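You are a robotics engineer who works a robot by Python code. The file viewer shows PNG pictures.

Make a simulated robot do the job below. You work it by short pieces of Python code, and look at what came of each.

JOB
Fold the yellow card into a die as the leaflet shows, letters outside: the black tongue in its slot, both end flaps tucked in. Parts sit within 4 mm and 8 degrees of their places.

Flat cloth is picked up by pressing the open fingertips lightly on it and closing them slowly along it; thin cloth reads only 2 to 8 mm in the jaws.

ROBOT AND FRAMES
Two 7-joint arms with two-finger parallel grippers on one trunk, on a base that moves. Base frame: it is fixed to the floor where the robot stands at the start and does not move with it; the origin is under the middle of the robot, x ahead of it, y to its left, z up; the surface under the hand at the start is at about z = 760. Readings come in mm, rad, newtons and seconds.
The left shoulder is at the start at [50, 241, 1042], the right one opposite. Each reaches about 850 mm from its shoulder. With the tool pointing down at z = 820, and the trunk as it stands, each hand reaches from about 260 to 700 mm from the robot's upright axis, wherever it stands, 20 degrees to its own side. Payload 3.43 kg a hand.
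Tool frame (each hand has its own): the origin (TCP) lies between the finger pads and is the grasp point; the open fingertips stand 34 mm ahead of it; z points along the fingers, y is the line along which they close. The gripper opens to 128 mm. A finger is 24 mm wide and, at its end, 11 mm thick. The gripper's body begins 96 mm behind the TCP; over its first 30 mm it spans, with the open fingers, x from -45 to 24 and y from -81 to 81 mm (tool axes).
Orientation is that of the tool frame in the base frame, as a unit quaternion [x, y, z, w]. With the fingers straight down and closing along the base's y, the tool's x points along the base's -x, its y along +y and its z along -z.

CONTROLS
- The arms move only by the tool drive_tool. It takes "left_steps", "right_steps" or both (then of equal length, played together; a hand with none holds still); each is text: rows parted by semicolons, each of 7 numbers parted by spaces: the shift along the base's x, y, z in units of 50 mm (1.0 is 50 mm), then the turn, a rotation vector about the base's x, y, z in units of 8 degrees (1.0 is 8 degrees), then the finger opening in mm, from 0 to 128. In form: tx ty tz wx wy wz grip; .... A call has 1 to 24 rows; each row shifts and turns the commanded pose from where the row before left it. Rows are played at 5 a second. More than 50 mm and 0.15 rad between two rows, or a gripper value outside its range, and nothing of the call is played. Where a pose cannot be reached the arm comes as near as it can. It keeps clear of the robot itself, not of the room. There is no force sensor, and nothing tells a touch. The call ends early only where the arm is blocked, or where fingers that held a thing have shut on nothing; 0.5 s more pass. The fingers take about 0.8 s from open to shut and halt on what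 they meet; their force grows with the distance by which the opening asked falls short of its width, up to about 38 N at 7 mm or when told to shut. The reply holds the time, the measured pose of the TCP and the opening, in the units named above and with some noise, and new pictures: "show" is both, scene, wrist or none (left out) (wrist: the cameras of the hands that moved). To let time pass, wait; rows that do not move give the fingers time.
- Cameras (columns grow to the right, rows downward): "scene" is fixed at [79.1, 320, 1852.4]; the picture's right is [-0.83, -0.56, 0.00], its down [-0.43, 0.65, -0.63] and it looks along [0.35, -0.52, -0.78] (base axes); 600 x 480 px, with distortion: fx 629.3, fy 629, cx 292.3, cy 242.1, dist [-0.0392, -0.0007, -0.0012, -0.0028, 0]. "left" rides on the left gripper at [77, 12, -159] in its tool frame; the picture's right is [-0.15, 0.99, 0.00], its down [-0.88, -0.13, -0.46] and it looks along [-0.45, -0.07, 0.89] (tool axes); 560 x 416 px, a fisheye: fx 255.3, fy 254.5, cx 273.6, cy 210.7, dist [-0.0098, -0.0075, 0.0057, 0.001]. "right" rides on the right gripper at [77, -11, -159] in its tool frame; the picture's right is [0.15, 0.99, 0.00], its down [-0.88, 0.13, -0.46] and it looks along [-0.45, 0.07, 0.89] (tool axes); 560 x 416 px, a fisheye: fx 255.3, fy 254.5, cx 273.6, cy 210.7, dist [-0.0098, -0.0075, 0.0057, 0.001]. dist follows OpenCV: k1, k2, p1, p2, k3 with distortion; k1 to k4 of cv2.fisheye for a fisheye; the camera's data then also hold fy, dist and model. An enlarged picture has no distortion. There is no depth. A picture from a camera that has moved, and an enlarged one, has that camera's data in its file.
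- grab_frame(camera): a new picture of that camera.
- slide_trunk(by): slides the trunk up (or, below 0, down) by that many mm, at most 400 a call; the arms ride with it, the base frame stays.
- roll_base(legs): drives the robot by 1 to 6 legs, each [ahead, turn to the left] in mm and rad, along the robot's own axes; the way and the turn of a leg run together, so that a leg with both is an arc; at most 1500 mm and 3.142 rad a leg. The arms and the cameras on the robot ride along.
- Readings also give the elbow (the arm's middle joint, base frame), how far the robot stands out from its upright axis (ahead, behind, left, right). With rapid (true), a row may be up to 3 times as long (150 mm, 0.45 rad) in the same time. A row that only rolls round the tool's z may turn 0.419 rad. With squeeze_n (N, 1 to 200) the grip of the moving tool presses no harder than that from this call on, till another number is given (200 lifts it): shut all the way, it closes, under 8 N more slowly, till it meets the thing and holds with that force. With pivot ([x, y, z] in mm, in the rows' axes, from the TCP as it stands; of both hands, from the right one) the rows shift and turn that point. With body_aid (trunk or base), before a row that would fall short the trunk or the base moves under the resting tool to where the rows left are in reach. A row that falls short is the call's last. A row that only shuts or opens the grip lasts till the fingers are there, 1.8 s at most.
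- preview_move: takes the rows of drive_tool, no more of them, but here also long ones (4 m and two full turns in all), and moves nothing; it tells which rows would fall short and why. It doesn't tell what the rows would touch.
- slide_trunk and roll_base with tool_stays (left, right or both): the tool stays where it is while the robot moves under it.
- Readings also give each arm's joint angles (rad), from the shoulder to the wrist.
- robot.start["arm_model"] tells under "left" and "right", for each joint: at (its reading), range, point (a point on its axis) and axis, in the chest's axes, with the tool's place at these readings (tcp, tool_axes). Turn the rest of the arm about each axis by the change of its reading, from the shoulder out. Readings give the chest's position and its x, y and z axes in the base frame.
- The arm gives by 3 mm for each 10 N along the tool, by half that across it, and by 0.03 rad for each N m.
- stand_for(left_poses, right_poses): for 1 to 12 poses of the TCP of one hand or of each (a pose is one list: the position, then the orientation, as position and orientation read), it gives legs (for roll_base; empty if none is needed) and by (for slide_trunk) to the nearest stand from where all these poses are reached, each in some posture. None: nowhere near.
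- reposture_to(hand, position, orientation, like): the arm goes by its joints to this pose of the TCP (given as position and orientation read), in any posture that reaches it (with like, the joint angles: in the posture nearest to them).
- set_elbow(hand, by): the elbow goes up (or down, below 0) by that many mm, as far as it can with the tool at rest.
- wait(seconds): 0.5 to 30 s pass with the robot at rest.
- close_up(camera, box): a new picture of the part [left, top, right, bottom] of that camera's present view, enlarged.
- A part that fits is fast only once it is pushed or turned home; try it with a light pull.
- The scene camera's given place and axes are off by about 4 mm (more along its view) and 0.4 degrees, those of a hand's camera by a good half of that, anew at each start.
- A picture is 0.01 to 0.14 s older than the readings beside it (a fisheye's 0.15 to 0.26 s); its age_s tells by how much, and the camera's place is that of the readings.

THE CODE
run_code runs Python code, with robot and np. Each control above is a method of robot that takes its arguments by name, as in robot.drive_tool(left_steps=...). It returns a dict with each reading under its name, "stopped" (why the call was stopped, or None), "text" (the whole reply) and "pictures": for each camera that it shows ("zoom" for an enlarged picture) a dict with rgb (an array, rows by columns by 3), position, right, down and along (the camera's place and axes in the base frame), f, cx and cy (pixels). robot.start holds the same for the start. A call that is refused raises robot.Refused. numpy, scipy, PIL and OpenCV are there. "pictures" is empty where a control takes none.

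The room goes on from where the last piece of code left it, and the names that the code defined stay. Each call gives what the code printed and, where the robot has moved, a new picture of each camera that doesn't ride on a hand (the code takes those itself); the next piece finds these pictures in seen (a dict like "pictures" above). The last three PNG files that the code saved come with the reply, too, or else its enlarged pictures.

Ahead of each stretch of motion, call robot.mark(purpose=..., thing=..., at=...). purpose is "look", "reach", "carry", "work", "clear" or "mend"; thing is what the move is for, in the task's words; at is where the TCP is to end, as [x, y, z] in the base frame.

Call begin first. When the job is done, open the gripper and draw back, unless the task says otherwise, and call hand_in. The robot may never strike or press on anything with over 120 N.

Request:
begin()

```text
The code runs in /workdir/runs/start0.
t: 0.0
left_position: [440.5, -18.4, 1100.1]
left_orientation: [-0.001, 1.0, 0.0, 0.0]
left_gripper_width: 128.0
left_joint angles: [2.213, 0.01, -1.564, 1.011, -1.011, 1.904, -2.04]
left_elbow: [296.7, 222.8, 1229.1]
right_position: [356.6, -363.9, 1091.8]
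right_orientation: [0.001, 1.0, 0.001, 0.0]
right_gripper_width: 127.8
right_joint angles: [-0.143, 2.229, 0.614, 1.682, -0.846, 1.838, -2.669]
right_elbow: [94.7, -478.0, 1236.9]
trunk travel left (down, up): [-213.0, 188.0]
robot x, y, heading: [2.2, -2.0, -0.0]
stands out: [486.0, 280.0, 293.0, 552.0]
chest position: [-0.6, -1.3, 1042.1]
chest axes: [[1.0, 0.0, 0.0], [0.0, 1.0, 0.0], [0.0, 0.0, 1.0]]
at 0 s; pictures: scene
```

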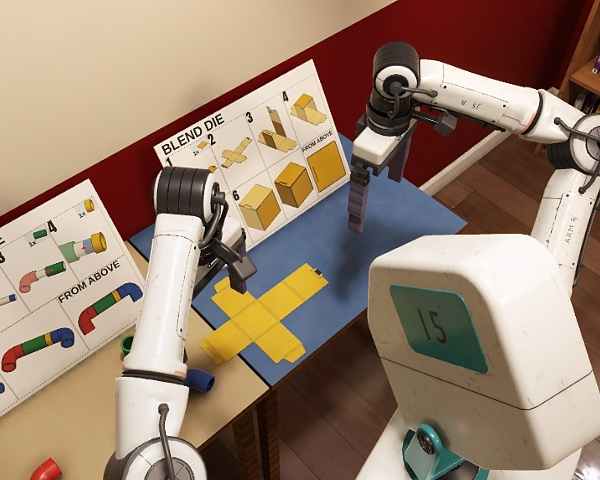

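```python
from PIL import Image
import json
def save(p,name):
    Image.fromarray(p['rgb']).save(name)
print({k:v for k,v in robot.start.items() if k not in('pictures','text')})
r=robot.close_up(camera='scene',box=[150,50,370,250]); save(r['pictures']['zoom'],'leaf.png')
print(r['pictures']['zoom']['rgb'].shape)
r=robot.close_up(camera='scene',box=[190,245,350,385]); save(r['pictures']['zoom'],'card.png'); card0=r['pictures']['zoom']
r=robot.grab_frame(camera='left'); save(r['pictures']['left'],'left.png'); left0=r['pictures']['left']
print({k:v for k,v in left0.items() if k!='rgb'})
print({k:v for k,v in card0.items() if k!='rgb'})
```

```text
{'stopped': None, 't': 0.0, 'left_position': [440.5, -18.4, 1100.1], 'left_orientation': [-0.001, 1.0, 0.0, 0.0], 'left_gripper_width': 128.0, 'left_joint angles': [2.213, 0.01, -1.564, 1.011, -1.011, 1.904, -2.04], 'left_elbow': [296.7, 222.8, 1229.1], 'right_position': [356.6, -363.9, 1091.8], 'right_orientation': [0.001, 1.0, 0.001, 0.0], 'right_gripper_width': 127.8, 'right_joint angles': [-0.143, 2.229, 0.614, 1.682, -0.846, 1.838, -2.669], 'right_elbow': [94.7, -478.0, 1236.9], 'trunk travel left (down, up)': [-213.0, 188.0], 'robot x, y, heading': [2.2, -2.0, -0.0], 'stands out': [486.0, 280.0, 293.0, 552.0], 'chest position': [-0.6, -1.3, 1042.1], 'chest axes': [[1.0, 0.0, 0.0], [0.0, 1.0, 0.0], [0.0, 0.0, 1.0]], 'arm_model': {'left': {'at': [2.21378, 0.01012, -1.56451, 1.01142, -1.01089, 1.90381, -2.04029], 'range': [[-1.15192, 2.96706], [-0.40143, 2.56563], [-2.56563, 2.56563], [0.03491, 2.51327], [-2.86234, 2.86234], [-2.00713, 2.00713], [-3.00197, 3.00197]], 'point': [[50.0, 176.8, 0.0], [50.0, 241.2, 0.0], [124.4, 242.1, 55.8], [298.2, 224.3, 186.1], [352.8, 154.3, 227.6], [440.2, -17.5, 294.4], [440.3, -17.6, 239.4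]], 'axis': [[0.0, -1.0, 0.0], [-0.5996, 0.0, 0.8003], [-0.8003, -0.0102, -0.5995], [0.5996, -0.0063, -0.8003], [-0.4284, 0.8421, -0.3277], [0.8912, 0.4536, 0.0005], [-0.0009, 0.0006, 1.0]], 'slides': [False, False, False, False, False, False, False], 'tcp': [440.4, -17.7, 58.4], 'tool_axes': [[-1.0, -0.0013, -0.0009], [-0.0013, 1.0, -0.0006], [0.0009, -0.0006, -1.0]]}, 'right': {'at': [-0.14382, 2.22896, 0.61383, 1.6825, -0.84718, 1.83783, -2.66843], 'range': [[-1.15192, 2.96706], [-0.40143, 2.56563], [-2.56563, 2.56563], [0.03491, 2.51327], [-2.86234, 2.86234], [-2.00713, 2.00713], [-3.00197, 3.00197]], 'point': [[50.0, -176.7, 0.0], [50.0, -241.1, 0.0], [58.1, -314.7, 56.3], [94.6, -479.4, 194.3], [180.8, -452.2, 232.5], [356.1, -362.8, 286.4], [356.1, -362.8, 231.4]], 'axis': [[0.0, -1.0, 0.0], [-0.9897, 0.0, 0.1433], [0.0876, -0.7911, 0.6053], [-0.4774, 0.5, 0.7226], [0.8591, 0.4384, 0.2643], [-0.4544, 0.8908, -0.0003], [0.0005, -0.0001, -1.0]], 'slides': [False, False, False, False, False, False, False], 'tcp': [356.2, -362.8, 50.4], 'tool_axes': [[-1.0, 0.0015, -0.0005], [0.0015, 1.0, -0.0001], [0.0005, -0.0001, -1.0]]}}}
(479, 600, 3)
{'position': array([ 363.5,   -6.8, 1259.1]), 'right': array([ 0.145 ,  0.9894, -0.0015]), 'down': array([ 0.8803, -0.1283,  0.4567]), 'along': array([ 0.4517, -0.0676, -0.8896]), 'f': 255.3, 'cx': 273.6, 'cy': 210.7, 'fy': 254.5, 'dist': array([-0.0098, -0.0075,  0.0057,  0.001 ]), 'model': 'fisheye', 'age_s': 0.195}
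{'position': array([  79.1,  320. , 1852.4]), 'right': array([-0.8316, -0.5554,  0.    ]), 'down': array([-0.4335,  0.649 , -0.6252]), 'along': array([ 0.3472, -0.5199, -0.7805]), 'f': 2142.8, 'cx': 375.5, 'cy': -10.1, 'age_s': 0.029}
at 0 s; pictures: leaf.png, card.png, left.png
```

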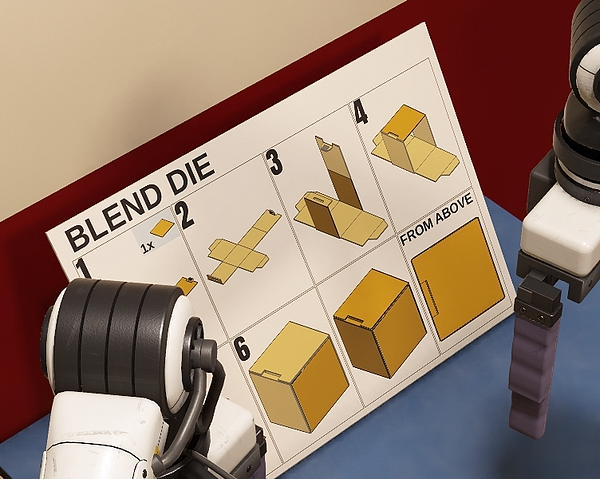

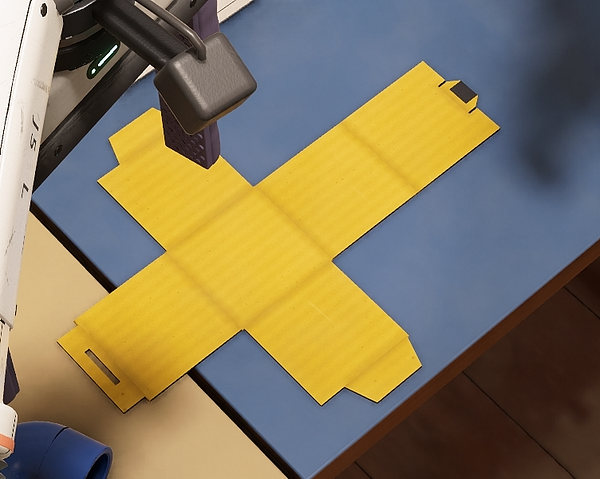

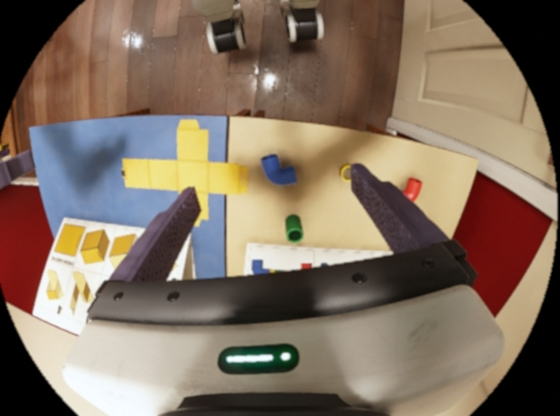

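```python
r=robot.close_up(camera='scene',box=[205,80,330,180]); save(r['pictures']['zoom'],'leaf1.png')
r=robot.close_up(camera='scene',box=[225,135,350,245]); save(r['pictures']['zoom'],'leaf2.png')
r=robot.grab_frame(camera='right'); save(r['pictures']['right'],'right.png'); right0=r['pictures']['right']
```

```text
at 0 s; pictures: leaf1.png, leaf2.png, right.png
```

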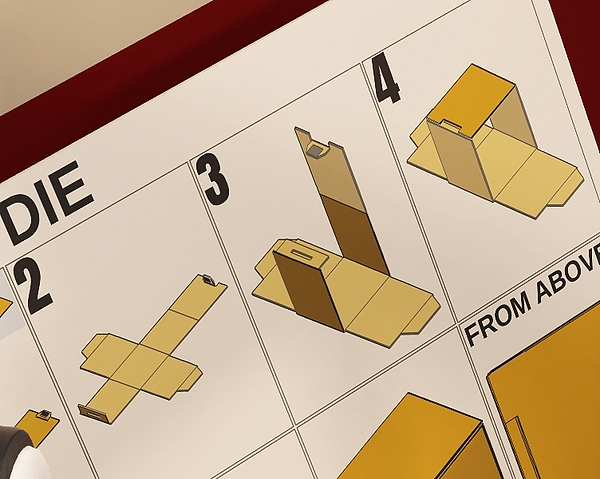

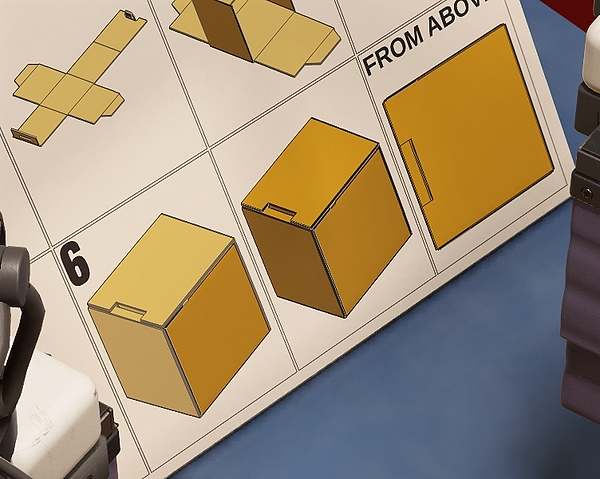

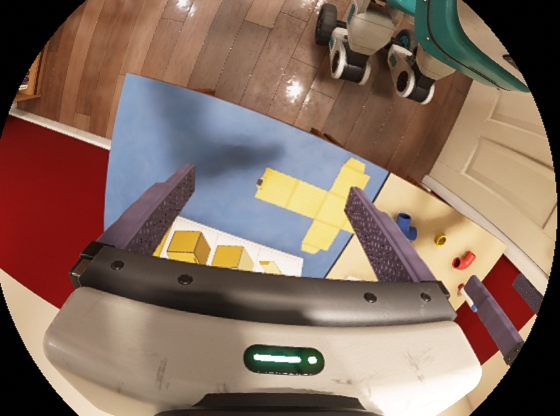

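```python
def zoom(cam,box,name,scale=1):
    r=robot.close_up(camera=cam,box=box); p=r['pictures']['zoom']
    im=Image.fromarray(p['rgb'])
    if scale!=1: im=im.resize((int(im.width*scale),int(im.height*scale)),Image.LANCZOS)
    im.save(name); return p
zoom('scene',[215,125,265,175],'a.png',1.6)
zoom('scene',[250,100,305,160],'b.png',1.6)
zoom('scene',[285,85,335,130],'c.png',1.6)
```

```text
at 0 s; pictures: a.png, b.png, c.png
```

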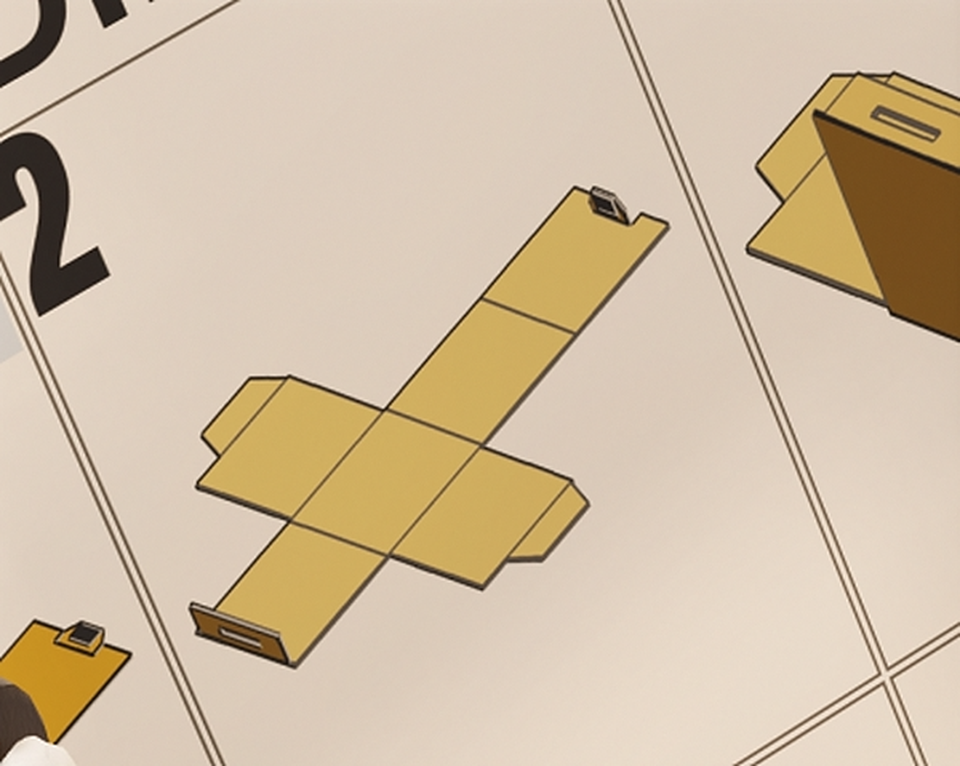

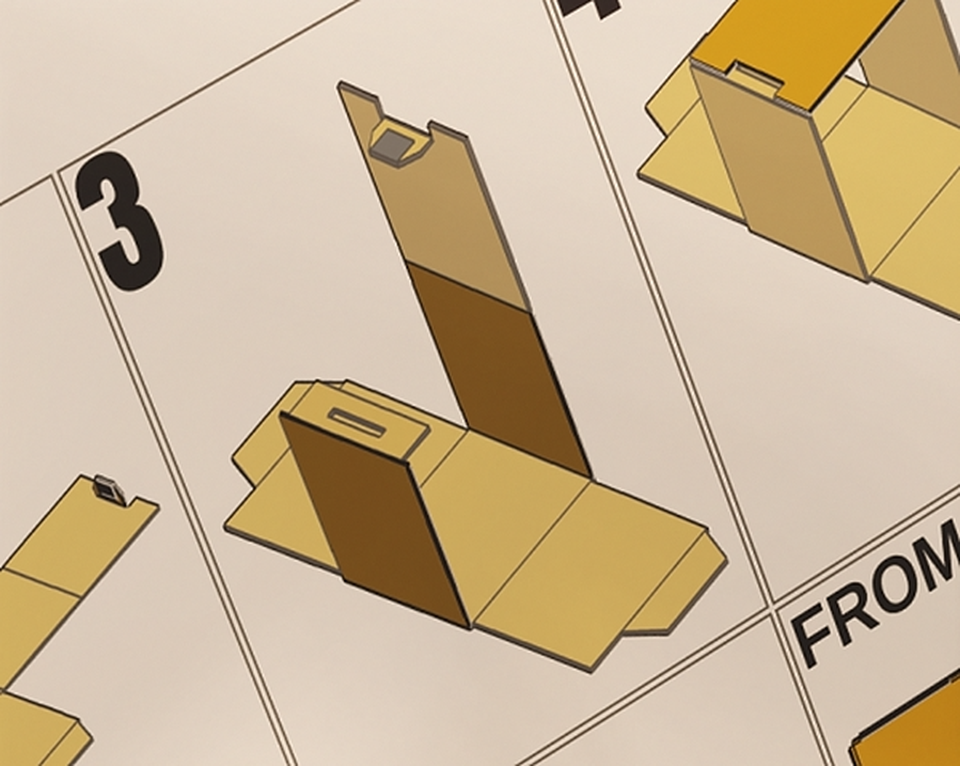

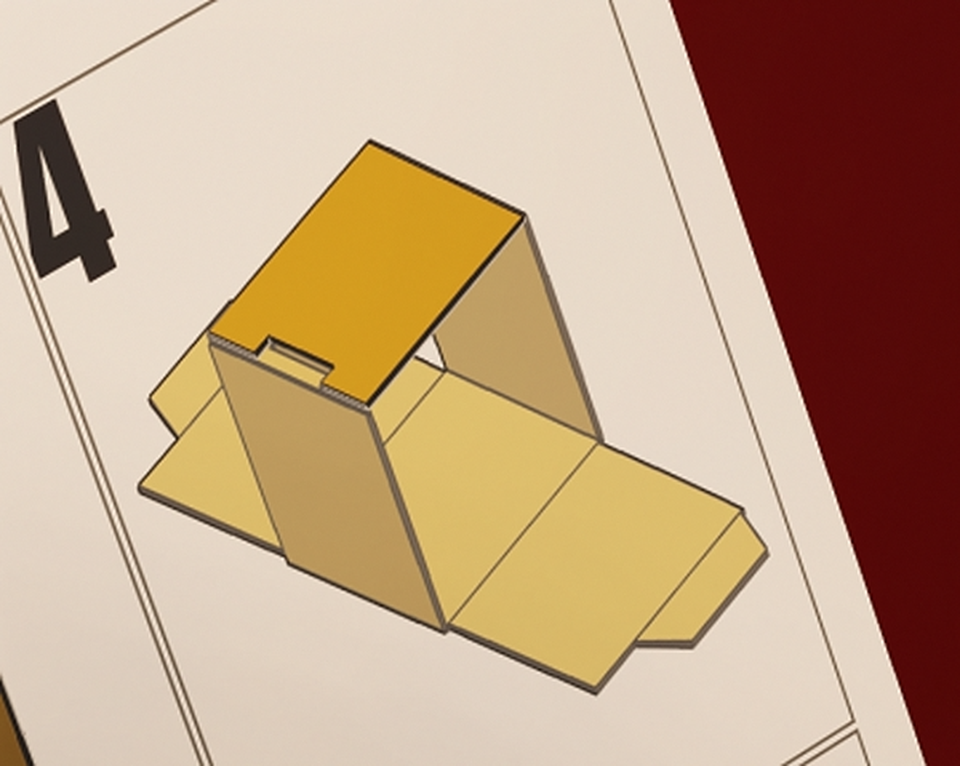

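```python
zA=zoom('scene',[295,252,340,297],'a.png',1.6)
zB=zoom('scene',[192,328,242,373],'b.png',1.6)
zC=zoom('scene',[262,325,312,370],'c.png',1.6)
for z in (zA,zB,zC): print(z['rgb'].shape,z['f'],z['cx'],z['cy'])
```

```text
(479, 600, 3) 6679.9 32.0 -105.3
(479, 600, 3) 6642.8 1095.5 -907.9
(479, 600, 3) 6655.1 355.4 -878.5
at 0 s; pictures: a.png, b.png, c.png
```

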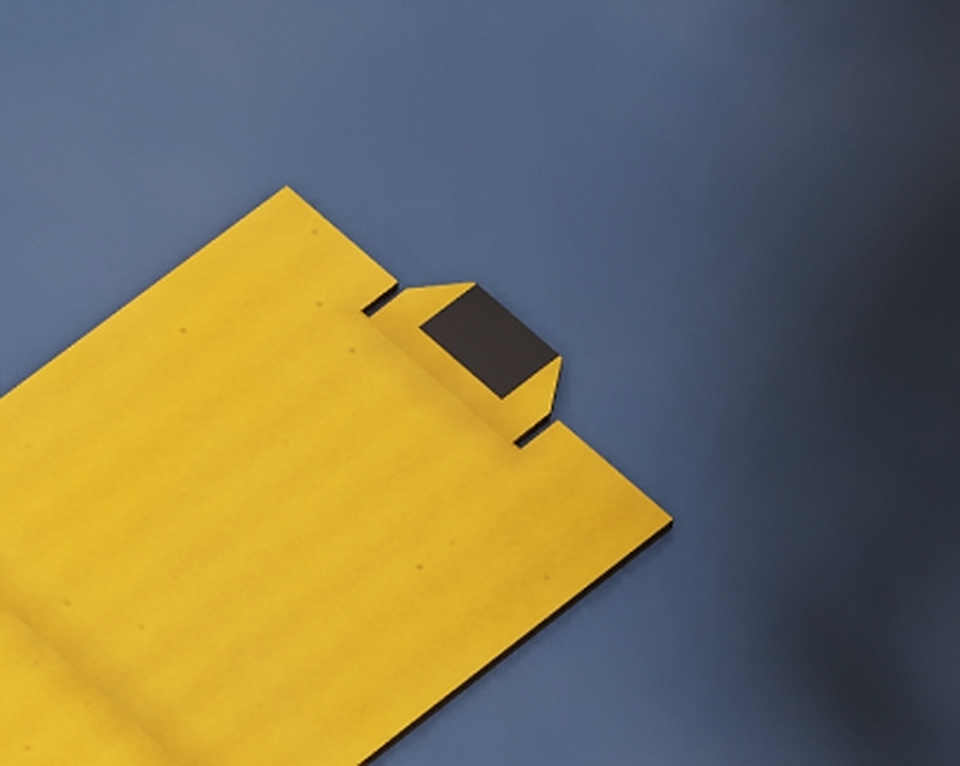

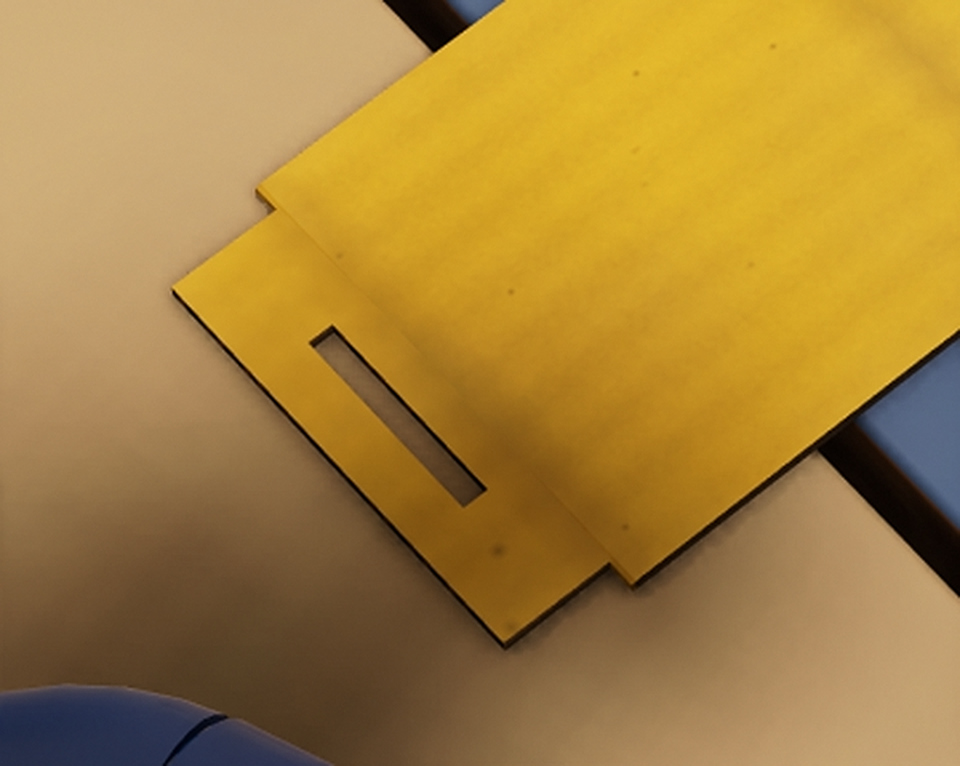

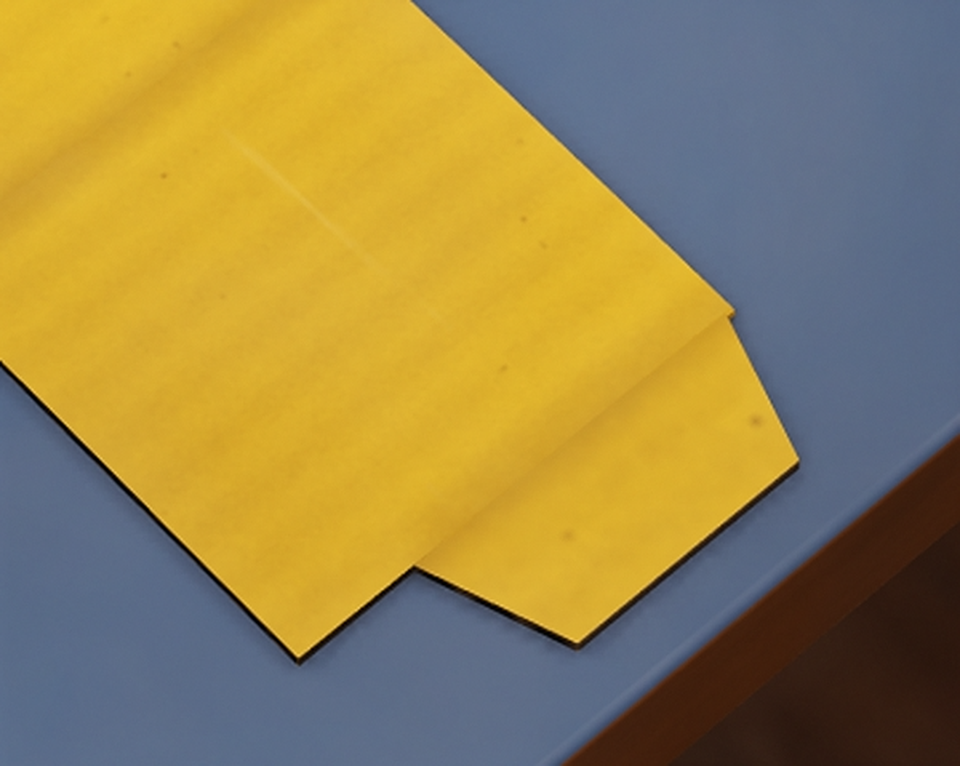

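```python
import cv2
from scipy.spatial.transform import Rotation as Rot
np.set_printoptions(precision=2,suppress=True,linewidth=160)
def ray(p,u,v):
    f=p['f'];fy=p.get('fy',f)
    K=np.array([[f,0,p['cx']],[0,fy,p['cy']],[0,0,1.]])
    pt=np.array([[[u,v]]],float)
    if p.get('model')=='fisheye':
        x,y=cv2.fisheye.undistortPoints(pt,K,np.array(p['dist'],float))[0,0]
    elif 'dist' in p and p['dist'] is not None:
        x,y=cv2.undistortPoints(pt,K,np.array(p['dist'],float))[0,0]
    else: x,y=(u-p['cx'])/f,(v-p['cy'])/fy
    d=x*np.array(p['right'])+y*np.array(p['down'])+np.array(p['along'])
    return np.array(p['position'],float),d/np.linalg.norm(d)
def onz(p,u,v,z,s=1):
    o,d=ray(p,(u+.5)/s-.5,(v+.5)/s-.5); return o+d*(z-o[2])/d[2]
def proj(p,X):
    X=np.atleast_2d(np.array(X,float))-np.array(p['position'])
    c=np.stack([X@p['right'],X@p['down'],X@p['along']],1)
    f=p['f'];fy=p.get('fy',f)
    K=np.array([[f,0,p['cx']],[0,fy,p['cy']],[0,0,1.]])
    if p.get('model')=='fisheye':
        return cv2.fisheye.projectPoints(c[:,None,:],np.zeros(3),np.zeros(3),K,np.array(p['dist'],float))[0][:,0]
    D=np.array(p['dist'],float) if p.get('dist') is not None else np.zeros(5)
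    return cv2.projectPoints(c,np.zeros(3),np.zeros(3),K,D)[0][:,0]
def tri(*obs):
    A=np.zeros((3,3));b=np.zeros(3);R=[]
    for p,u,v in obs:
        o,d=ray(p,u,v);M=np.eye(3)-np.outer(d,d);A+=M;b+=M@o;R.append((o,M))
    X=np.linalg.solve(A,b);return X,[np.linalg.norm(M@(X-o)) for o,M in R]
Z=762
for n,p,pts in [('lid',zA,[(287,186),(398,282),(361,311),(369,317),(406,289),(474,282),(561,357),(550,414),(513,442),(521,449),(558,420),(672,519),(419,327),(502,399)]),
 ('slot',zB,[(260,184),(277,207),(173,288),(504,642),(609,562),(635,581),(332,325),(309,343),(464,507),(487,489)]),
 ('near',zC,[(299,657),(414,566),(578,643),(798,460),(729,317),(734,311)])]:
    print(n)
    for q in pts: print(q,onz(p,*q,Z,1.6))
for q in [(255,187),(331,260),(243,330),(166,251),(341,122),(417,194),(97,181),(119,165),(108,138),(153,108),(160,111)]:
    print(q,onz(card0,*q,Z))
print('table edge',onz(zC,560,760,760,1.6),onz(zC,955,437,760,1.6),onz(card0,597,245,760))
print('gap',onz(zB,820,452,760,1.6),onz(zB,858,420,760,1.6),onz(zB,385,2,760,1.6),onz(zB,445,2,760,1.6))
zoom('left',[110,110,260,230],'a.png',1.6)
zoom('right',[245,145,385,260],'b.png',1.6)
zD=zoom('scene',[205,265,285,345],'c.png',1.6)
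```

```text
lid
(287, 186) [ 507.13 -374.93  762.  ]
(398, 282) [ 487.21 -370.01  762.  ]
(361, 311) [ 488.65 -363.6   762.  ]
(369, 317) [ 487.31 -363.37  762.  ]
(406, 289) [ 485.78 -369.65  762.  ]
(474, 282) [ 479.22 -375.35  762.  ]
(561, 357) [ 463.87 -371.54  762.  ]
(550, 414) [ 460.35 -363.32  762.  ]
(513, 442) [ 461.91 -357.1   762.  ]
(521, 449) [ 460.51 -356.75  762.  ]
(558, 420) [ 459.02 -363.09  762.  ]
(672, 519) [ 439.22 -358.15  762.  ]
(419, 327) [ 481.23 -365.56  762.  ]
(502, 399) [ 466.58 -361.93  762.  ]
slot
(260, 184) [ 573.19 -105.29  762.  ]
(277, 207) [ 569.61 -103.99  762.  ]
(173, 288) [572.94 -88.88 762.  ]
(504, 642) [512.89 -74.25 762.  ]
(609, 562) [509.15 -88.89 762.  ]
(635, 581) [505.21 -88.62 762.  ]
(332, 325) [554.54 -95.33 762.  ]
(309, 343) [555.28 -92.   762.  ]
(464, 507) [527.25 -85.23 762.  ]
(487, 489) [526.48 -88.52 762.  ]
near
(299, 657) [ 422.97 -139.73  762.  ]
(414, 566) [ 418.6  -156.52  762.  ]
(578, 643) [ 397.59 -158.8   762.  ]
(798, 460) [ 389.52 -192.3   762.  ]
(729, 317) [ 406.34 -203.51  762.  ]
(734, 311) [ 406.29 -204.5   762.  ]
(255, 187) [ 539.84 -238.17  762.  ]
(331, 260) [ 472.25 -221.27  762.  ]
(243, 330) [ 487.9  -154.16  762.  ]
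(166, 251) [ 557.28 -171.97  762.  ]
(341, 122) [ 523.58 -306.98  762.  ]
(417, 194) [ 455.27 -288.56  762.  ]
(97, 181) [ 622.34 -188.31  762.  ]
(119, 165) [ 618.44 -204.99  762.  ]
(108, 138) [ 636.48 -217.06  762.  ]
(153, 108) [ 627.22 -250.6   762.  ]
(160, 111) [ 622.19 -251.19  762.  ]
table edge [ 391.72 -146.33  760.  ] [ 376.64 -205.81  760.  ] [ 346.96 -318.94  760.  ]
gap [ 498.35 -114.33  760.  ] [ 497.19 -120.08  760.  ] [ 577.24 -133.59  760.  ] [ 571.32 -137.54  760.  ]
at 0 s; pictures: a.png, b.png, c.png
```

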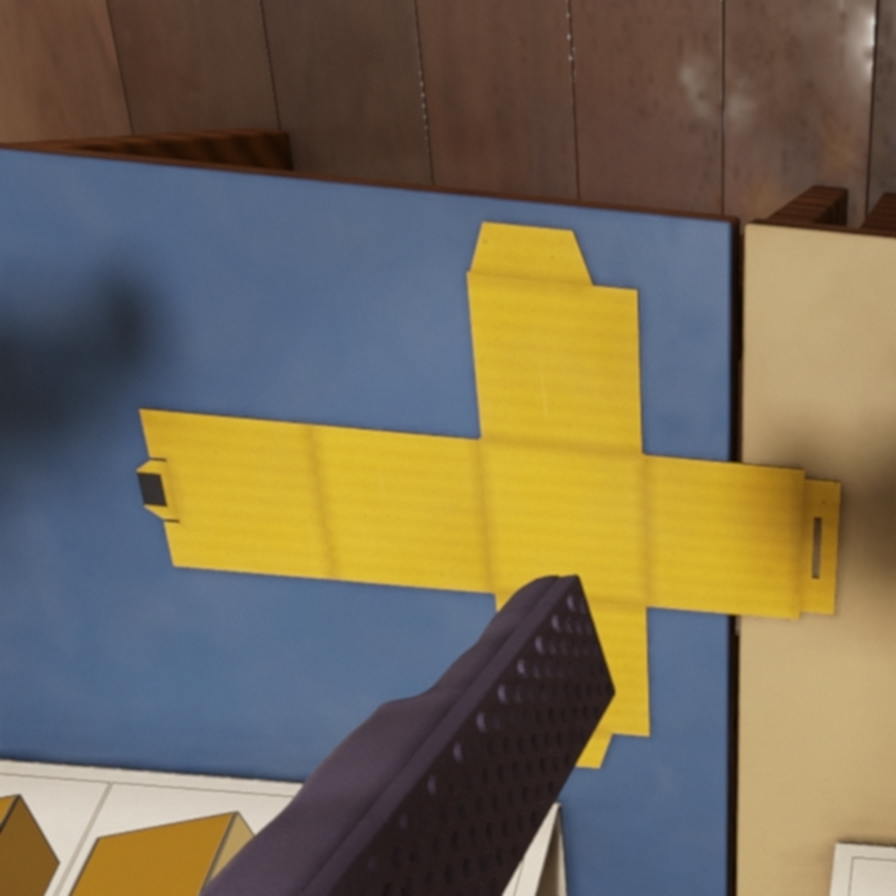

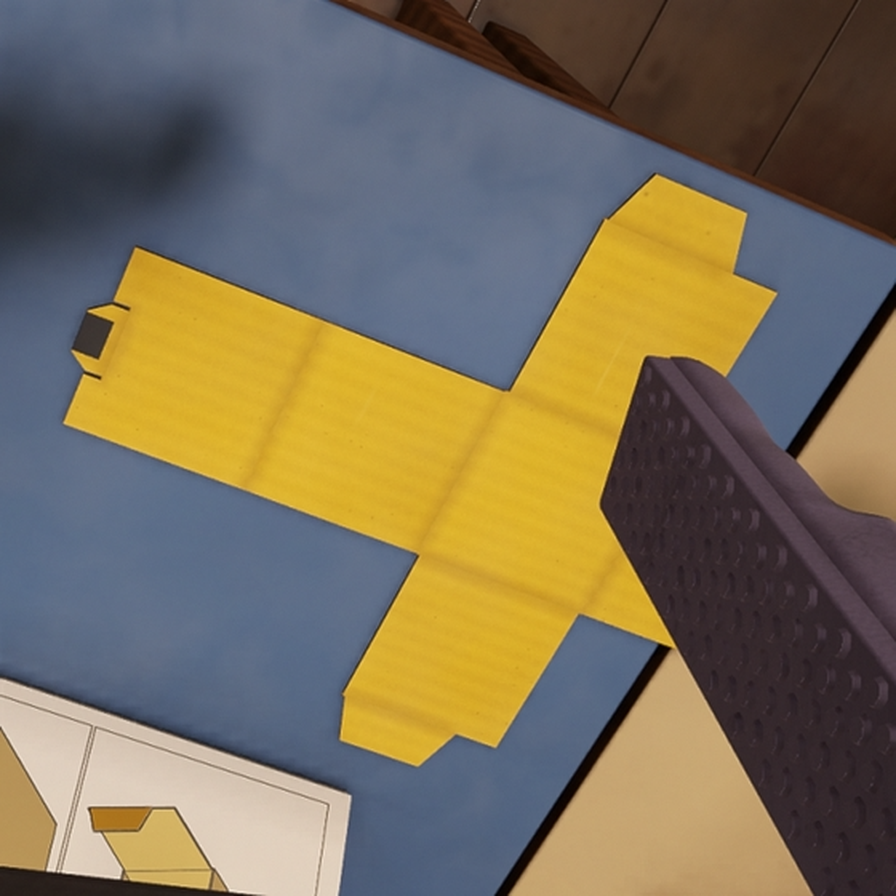

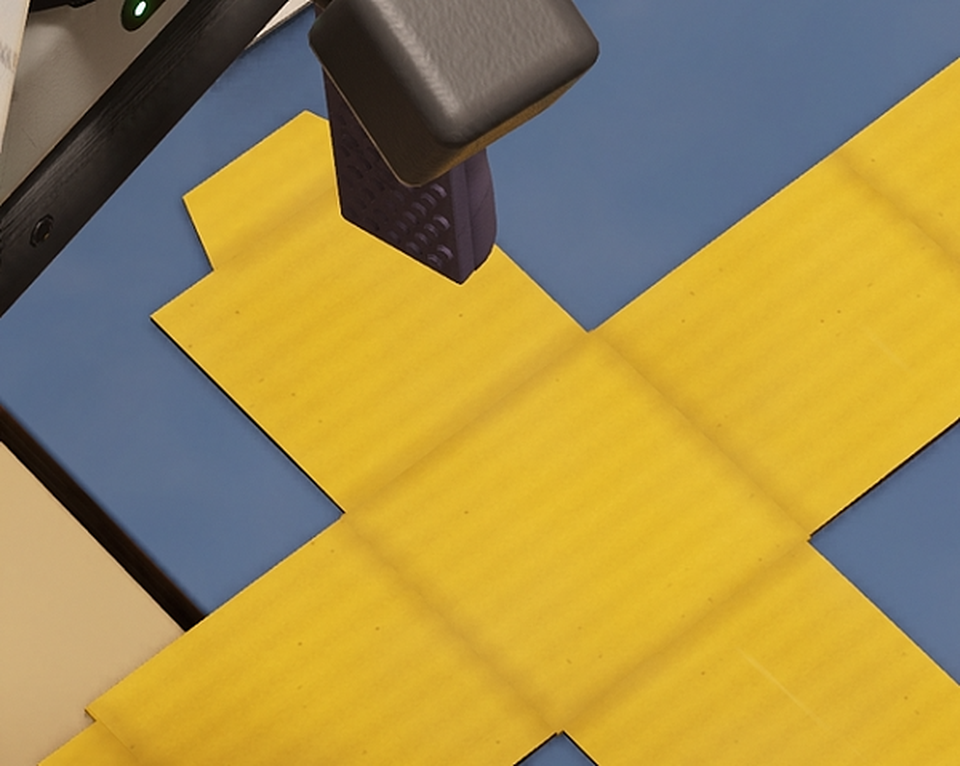

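```python
zL=zoom('left',[110,110,260,230],'x.png',1.6)
zR=zoom('right',[245,145,385,260],'x.png',1.6)
def S(p,u,v,s=1.6): return (p,(u+.5)/s-.5,(v+.5)/s-.5)
print(tri(S(zA,287,186),S(zL,173,566),S(zR,64,423)))
print(tri(S(zA,672,519),S(zL,139,408),S(zR,136,248)))
print(tri(S(zC,299,657),S(zL,637,290),S(zR,777,294)))
print(tri(S(zC,798,460),S(zL,483,222),S(zR,656,175)))
print(tri(S(zD,151,316),S(zL,649,736),S(zR,496,747)))
for a,b,c in [((zA,287,186),(173,566),(64,423)),((zA,672,519),(139,408),(136,248)),((zC,299,657),(637,290),(777,294)),((zC,798,460),(483,222),(656,175)),((zD,151,316),(649,736),(496,747))]:
    print(onz(*a,Z,1.6),onz(zL,*b,Z,1.6),onz(zR,*c,Z,1.6))
zF=zoom('scene',[325,165,395,240],'a.png',1.6)
zFR=zoom('right',[100,150,220,270],'b.png',1.6)
zFL=zoom('right',[450,260,550,360],'c.png',1.6)
```

```text
(array([ 504.82, -379.73,  760.71]), [np.float64(4.735337247319454), np.float64(3.5810246020589327), np.float64(1.6604002061271053)])
(array([ 436.46, -362.6 ,  761.26]), [np.float64(4.840804063906373), np.float64(3.508712964041032), np.float64(1.5461357726197134)])
(array([ 420.85, -143.83,  759.74]), [np.float64(4.214651764354238), np.float64(3.6950890451654357), np.float64(0.8281098841537671)])
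(array([ 387.13, -196.61,  760.17]), [np.float64(4.451123506505741), np.float64(3.554433469717573), np.float64(1.1918383488397546)])
(array([ 621.67, -193.22,  758.27]), [np.float64(3.9006581547643653), np.float64(3.914887644313752), np.float64(1.0662429419112487)])
[ 507.13 -374.93  762.  ] [ 503.08 -382.6   762.  ] [ 502.58 -380.4   762.  ]
[ 439.22 -358.15  762.  ] [ 434.3  -365.37  762.  ] [ 435.03 -363.66  762.  ]
[ 422.97 -139.73  762.  ] [ 418.51 -146.31  762.  ] [ 419.35 -145.06  762.  ]
[ 389.52 -192.3   762.  ] [ 385.08 -199.03  762.  ] [ 385.6 -197.8  762. ]
[ 622.46 -188.61  762.  ] [ 618.13 -195.39  762.  ] [ 618.04 -194.13  762.  ]
at 0 s; pictures: a.png, b.png, c.png
```

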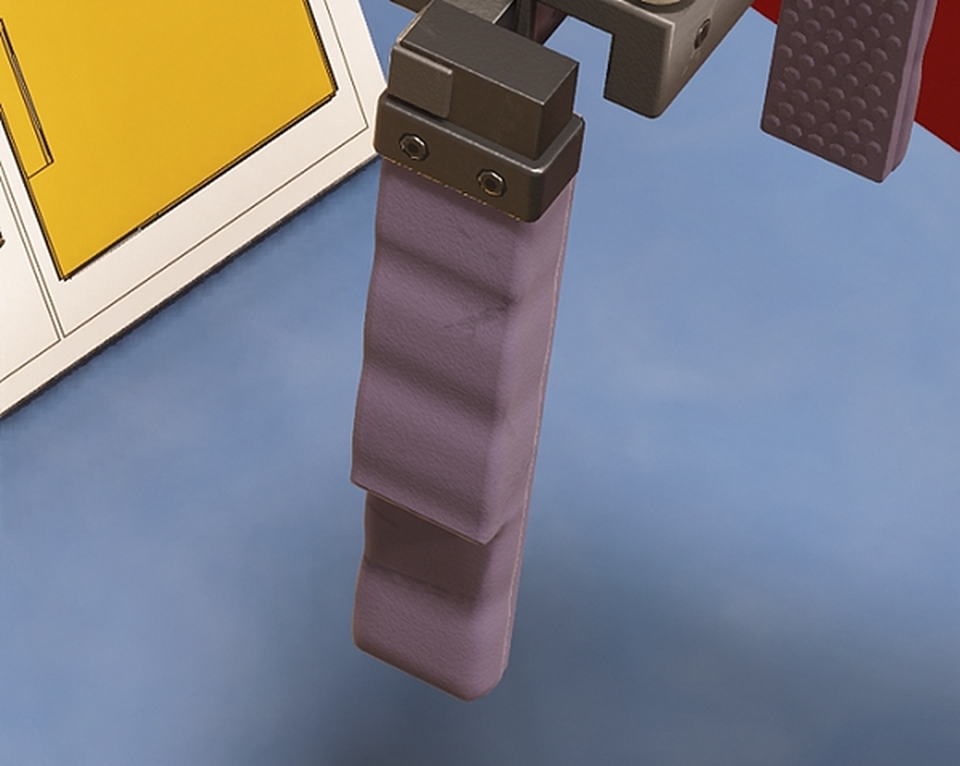

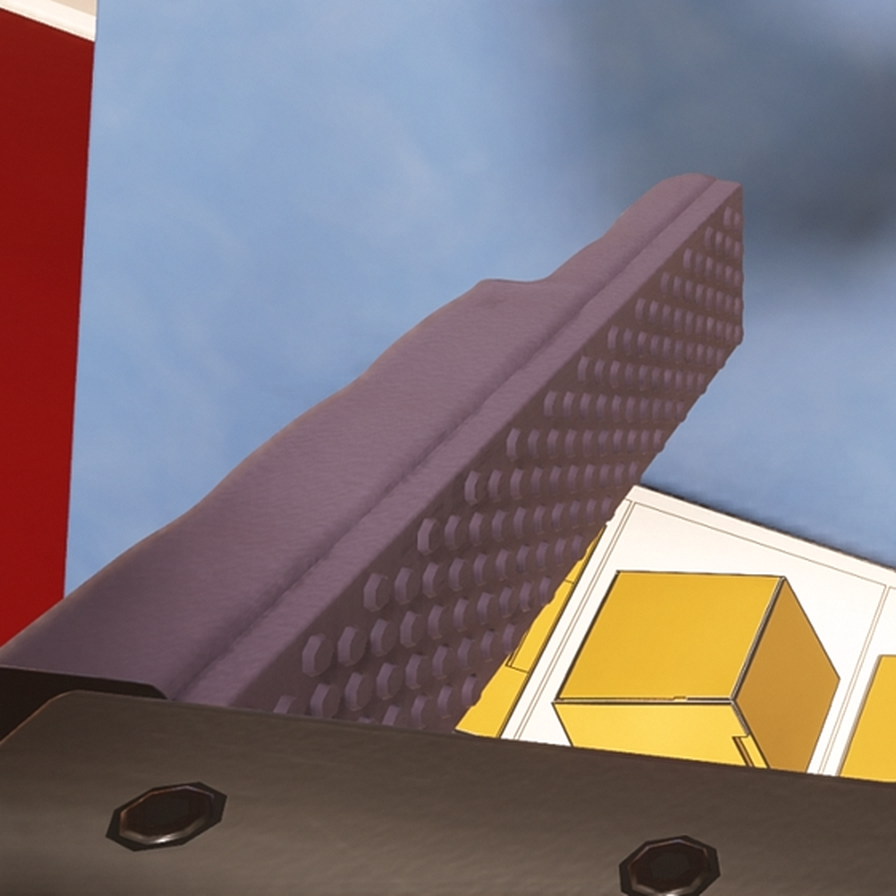

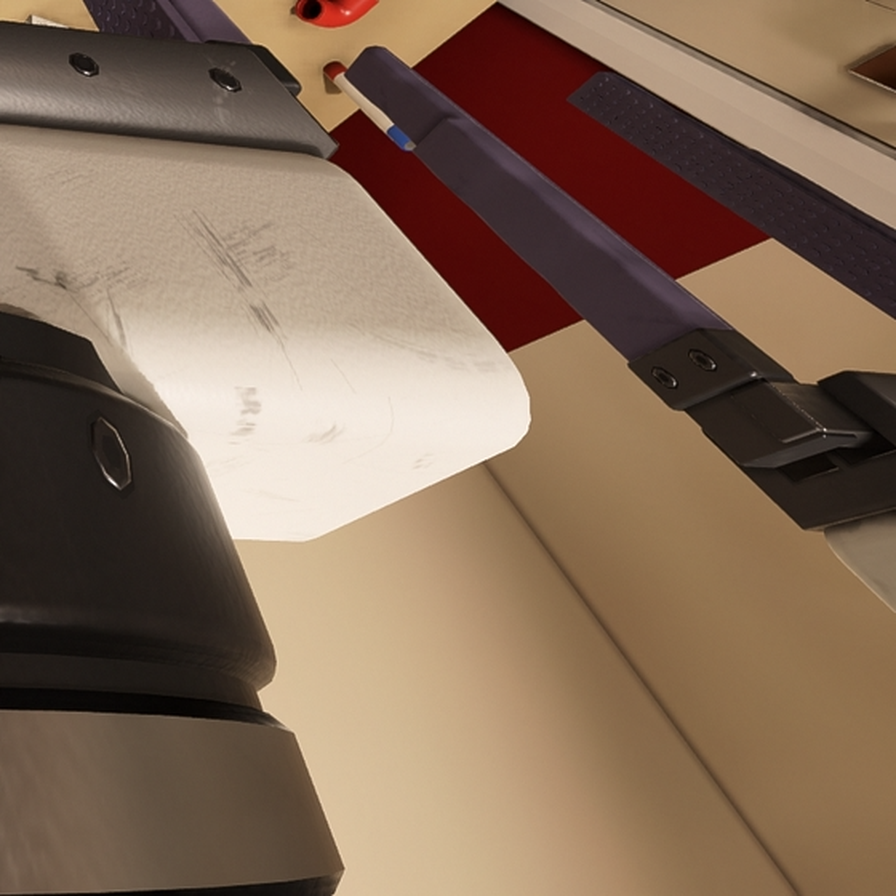

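```python
from PIL import ImageDraw
r=robot.grab_frame(camera='left'); print(r.keys()); print(r['text'])
P=[robot.grab_frame(camera='left')['pictures']['left'] for i in range(6)]
for p in P: print(p['position'],p['right']*1000,p['along']*1000)
sc=robot.grab_frame(camera='scene')['pictures']['scene']
def pose(r,h): return np.array(r[h+'_position'],float),Rot.from_quat(r[h+'_orientation']).as_matrix()
def tipc(r,h,w=None):
    p,R=pose(r,h); w=r[h+'_gripper_width'] if w is None else w
    return np.array([p+R@[sx*12,sy*w/2,34] for sy in(-1,1) for sx in(-1,1)])
def zoomat(cam,X,half,full=None):
    full=full or robot.grab_frame(camera=cam)['pictures'][cam]
    u,v=proj(full,X)[0]; H,W=full['rgb'].shape[:2]
    u=min(max(u,half),W-half);v=min(max(v,half),H-half)
    p=robot.close_up(camera=cam,box=[int(u-half),int(v-half),int(u+half),int(v+half)])['pictures']['zoom']; p['cam']=cam
    return p
def draw(p,pts=None,s=1):
    im=Image.fromarray(p['rgb'])
    if s!=1: im=im.resize((int(im.width*s),int(im.height*s)),Image.LANCZOS)
    if pts is not None:
        d=ImageDraw.Draw(im)
        for u,v in (proj(p,pts)+.5)*s-.5: d.ellipse([u-2,v-2,u+2,v+2],outline=(0,255,0))
    return im
def mont(ims,name,cols=2):
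    w=max(i.width for i in ims);h=max(i.height for i in ims);rows=(len(ims)+cols-1)//cols
    M=Image.new('RGB',(w*cols,h*rows))
    for k,i in enumerate(ims): M.paste(i,((k%cols)*w,(k//cols)*h))
    M.save(name); return w,h
st=robot.start
cal={}
for h,nm in(('left','a.png'),('right','b.png')):
    T=tipc(st,h); cal[h]=[zoomat(h,T[:2].mean(0),35),zoomat(h,T[2:].mean(0),35)]
    print(mont([draw(p,T) for p in cal[h]],nm))
    print([proj(p,T) for p in cal[h]])
TL=tipc(st,'left');TR=tipc(st,'right')
cal['scene']=[zoomat('scene',TL[:2].mean(0),25),zoomat('scene',TR[:2].mean(0),25)]
print(mont([draw(cal['scene'][0],TL),draw(cal['scene'][1],TR)],'c.png'))
print(proj(cal['scene'][0],TL),proj(cal['scene'][1],TR))
```

```text
dict_keys(['stopped', 'text', 'taken', 'pictures'])
taken
[ 363.5   -6.8 1259.1] [145.  989.4  -1.5] [ 451.7  -67.6 -889.6]
[ 363.5   -6.8 1259.1] [145.  989.4  -1.5] [ 451.7  -67.6 -889.6]
[ 363.5   -6.8 1259.1] [145.  989.4  -1.5] [ 451.7  -67.6 -889.6]
[ 363.5   -6.8 1259.1] [145.  989.4  -1.5] [ 451.7  -67.6 -889.6]
[ 363.5   -6.8 1259.1] [145.  989.4  -1.5] [ 451.7  -67.6 -889.6]
[ 363.5   -6.8 1259.1] [145.  989.4  -1.5] [ 451.7  -67.6 -889.6]
(560, 560)
[array([[ 329.28,  379.21],
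       [ 271.14,  193.16],
       [1411.78,  234.02],
       [1410.46,   31.74]]), array([[-788.56,  537.2 ],
       [-845.  ,  356.59],
       [ 262.29,  396.26],
       [ 261.01,  199.89]])]
(560, 560)
[array([[ 306.42,  394.47],
       [ 307.23,  199.84],
       [1345.31,  535.88],
       [1400.51,  356.46]]), array([[-843.52,  230.71],
       [-842.67,   27.55],
       [ 240.85,  378.3 ],
       [ 298.47,  191.03]])]
(600, 479)
[[ 240.09  213.58]
 [ 362.63  283.5 ]
 [-282.83  811.24]
 [-155.94  892.13]] [[ 242.71  216.85]
 [ 358.46  269.02]
 [-106.5   653.05]
 [  13.88  712.1 ]]
at 0 s; pictures: a.png, b.png, c.png
```

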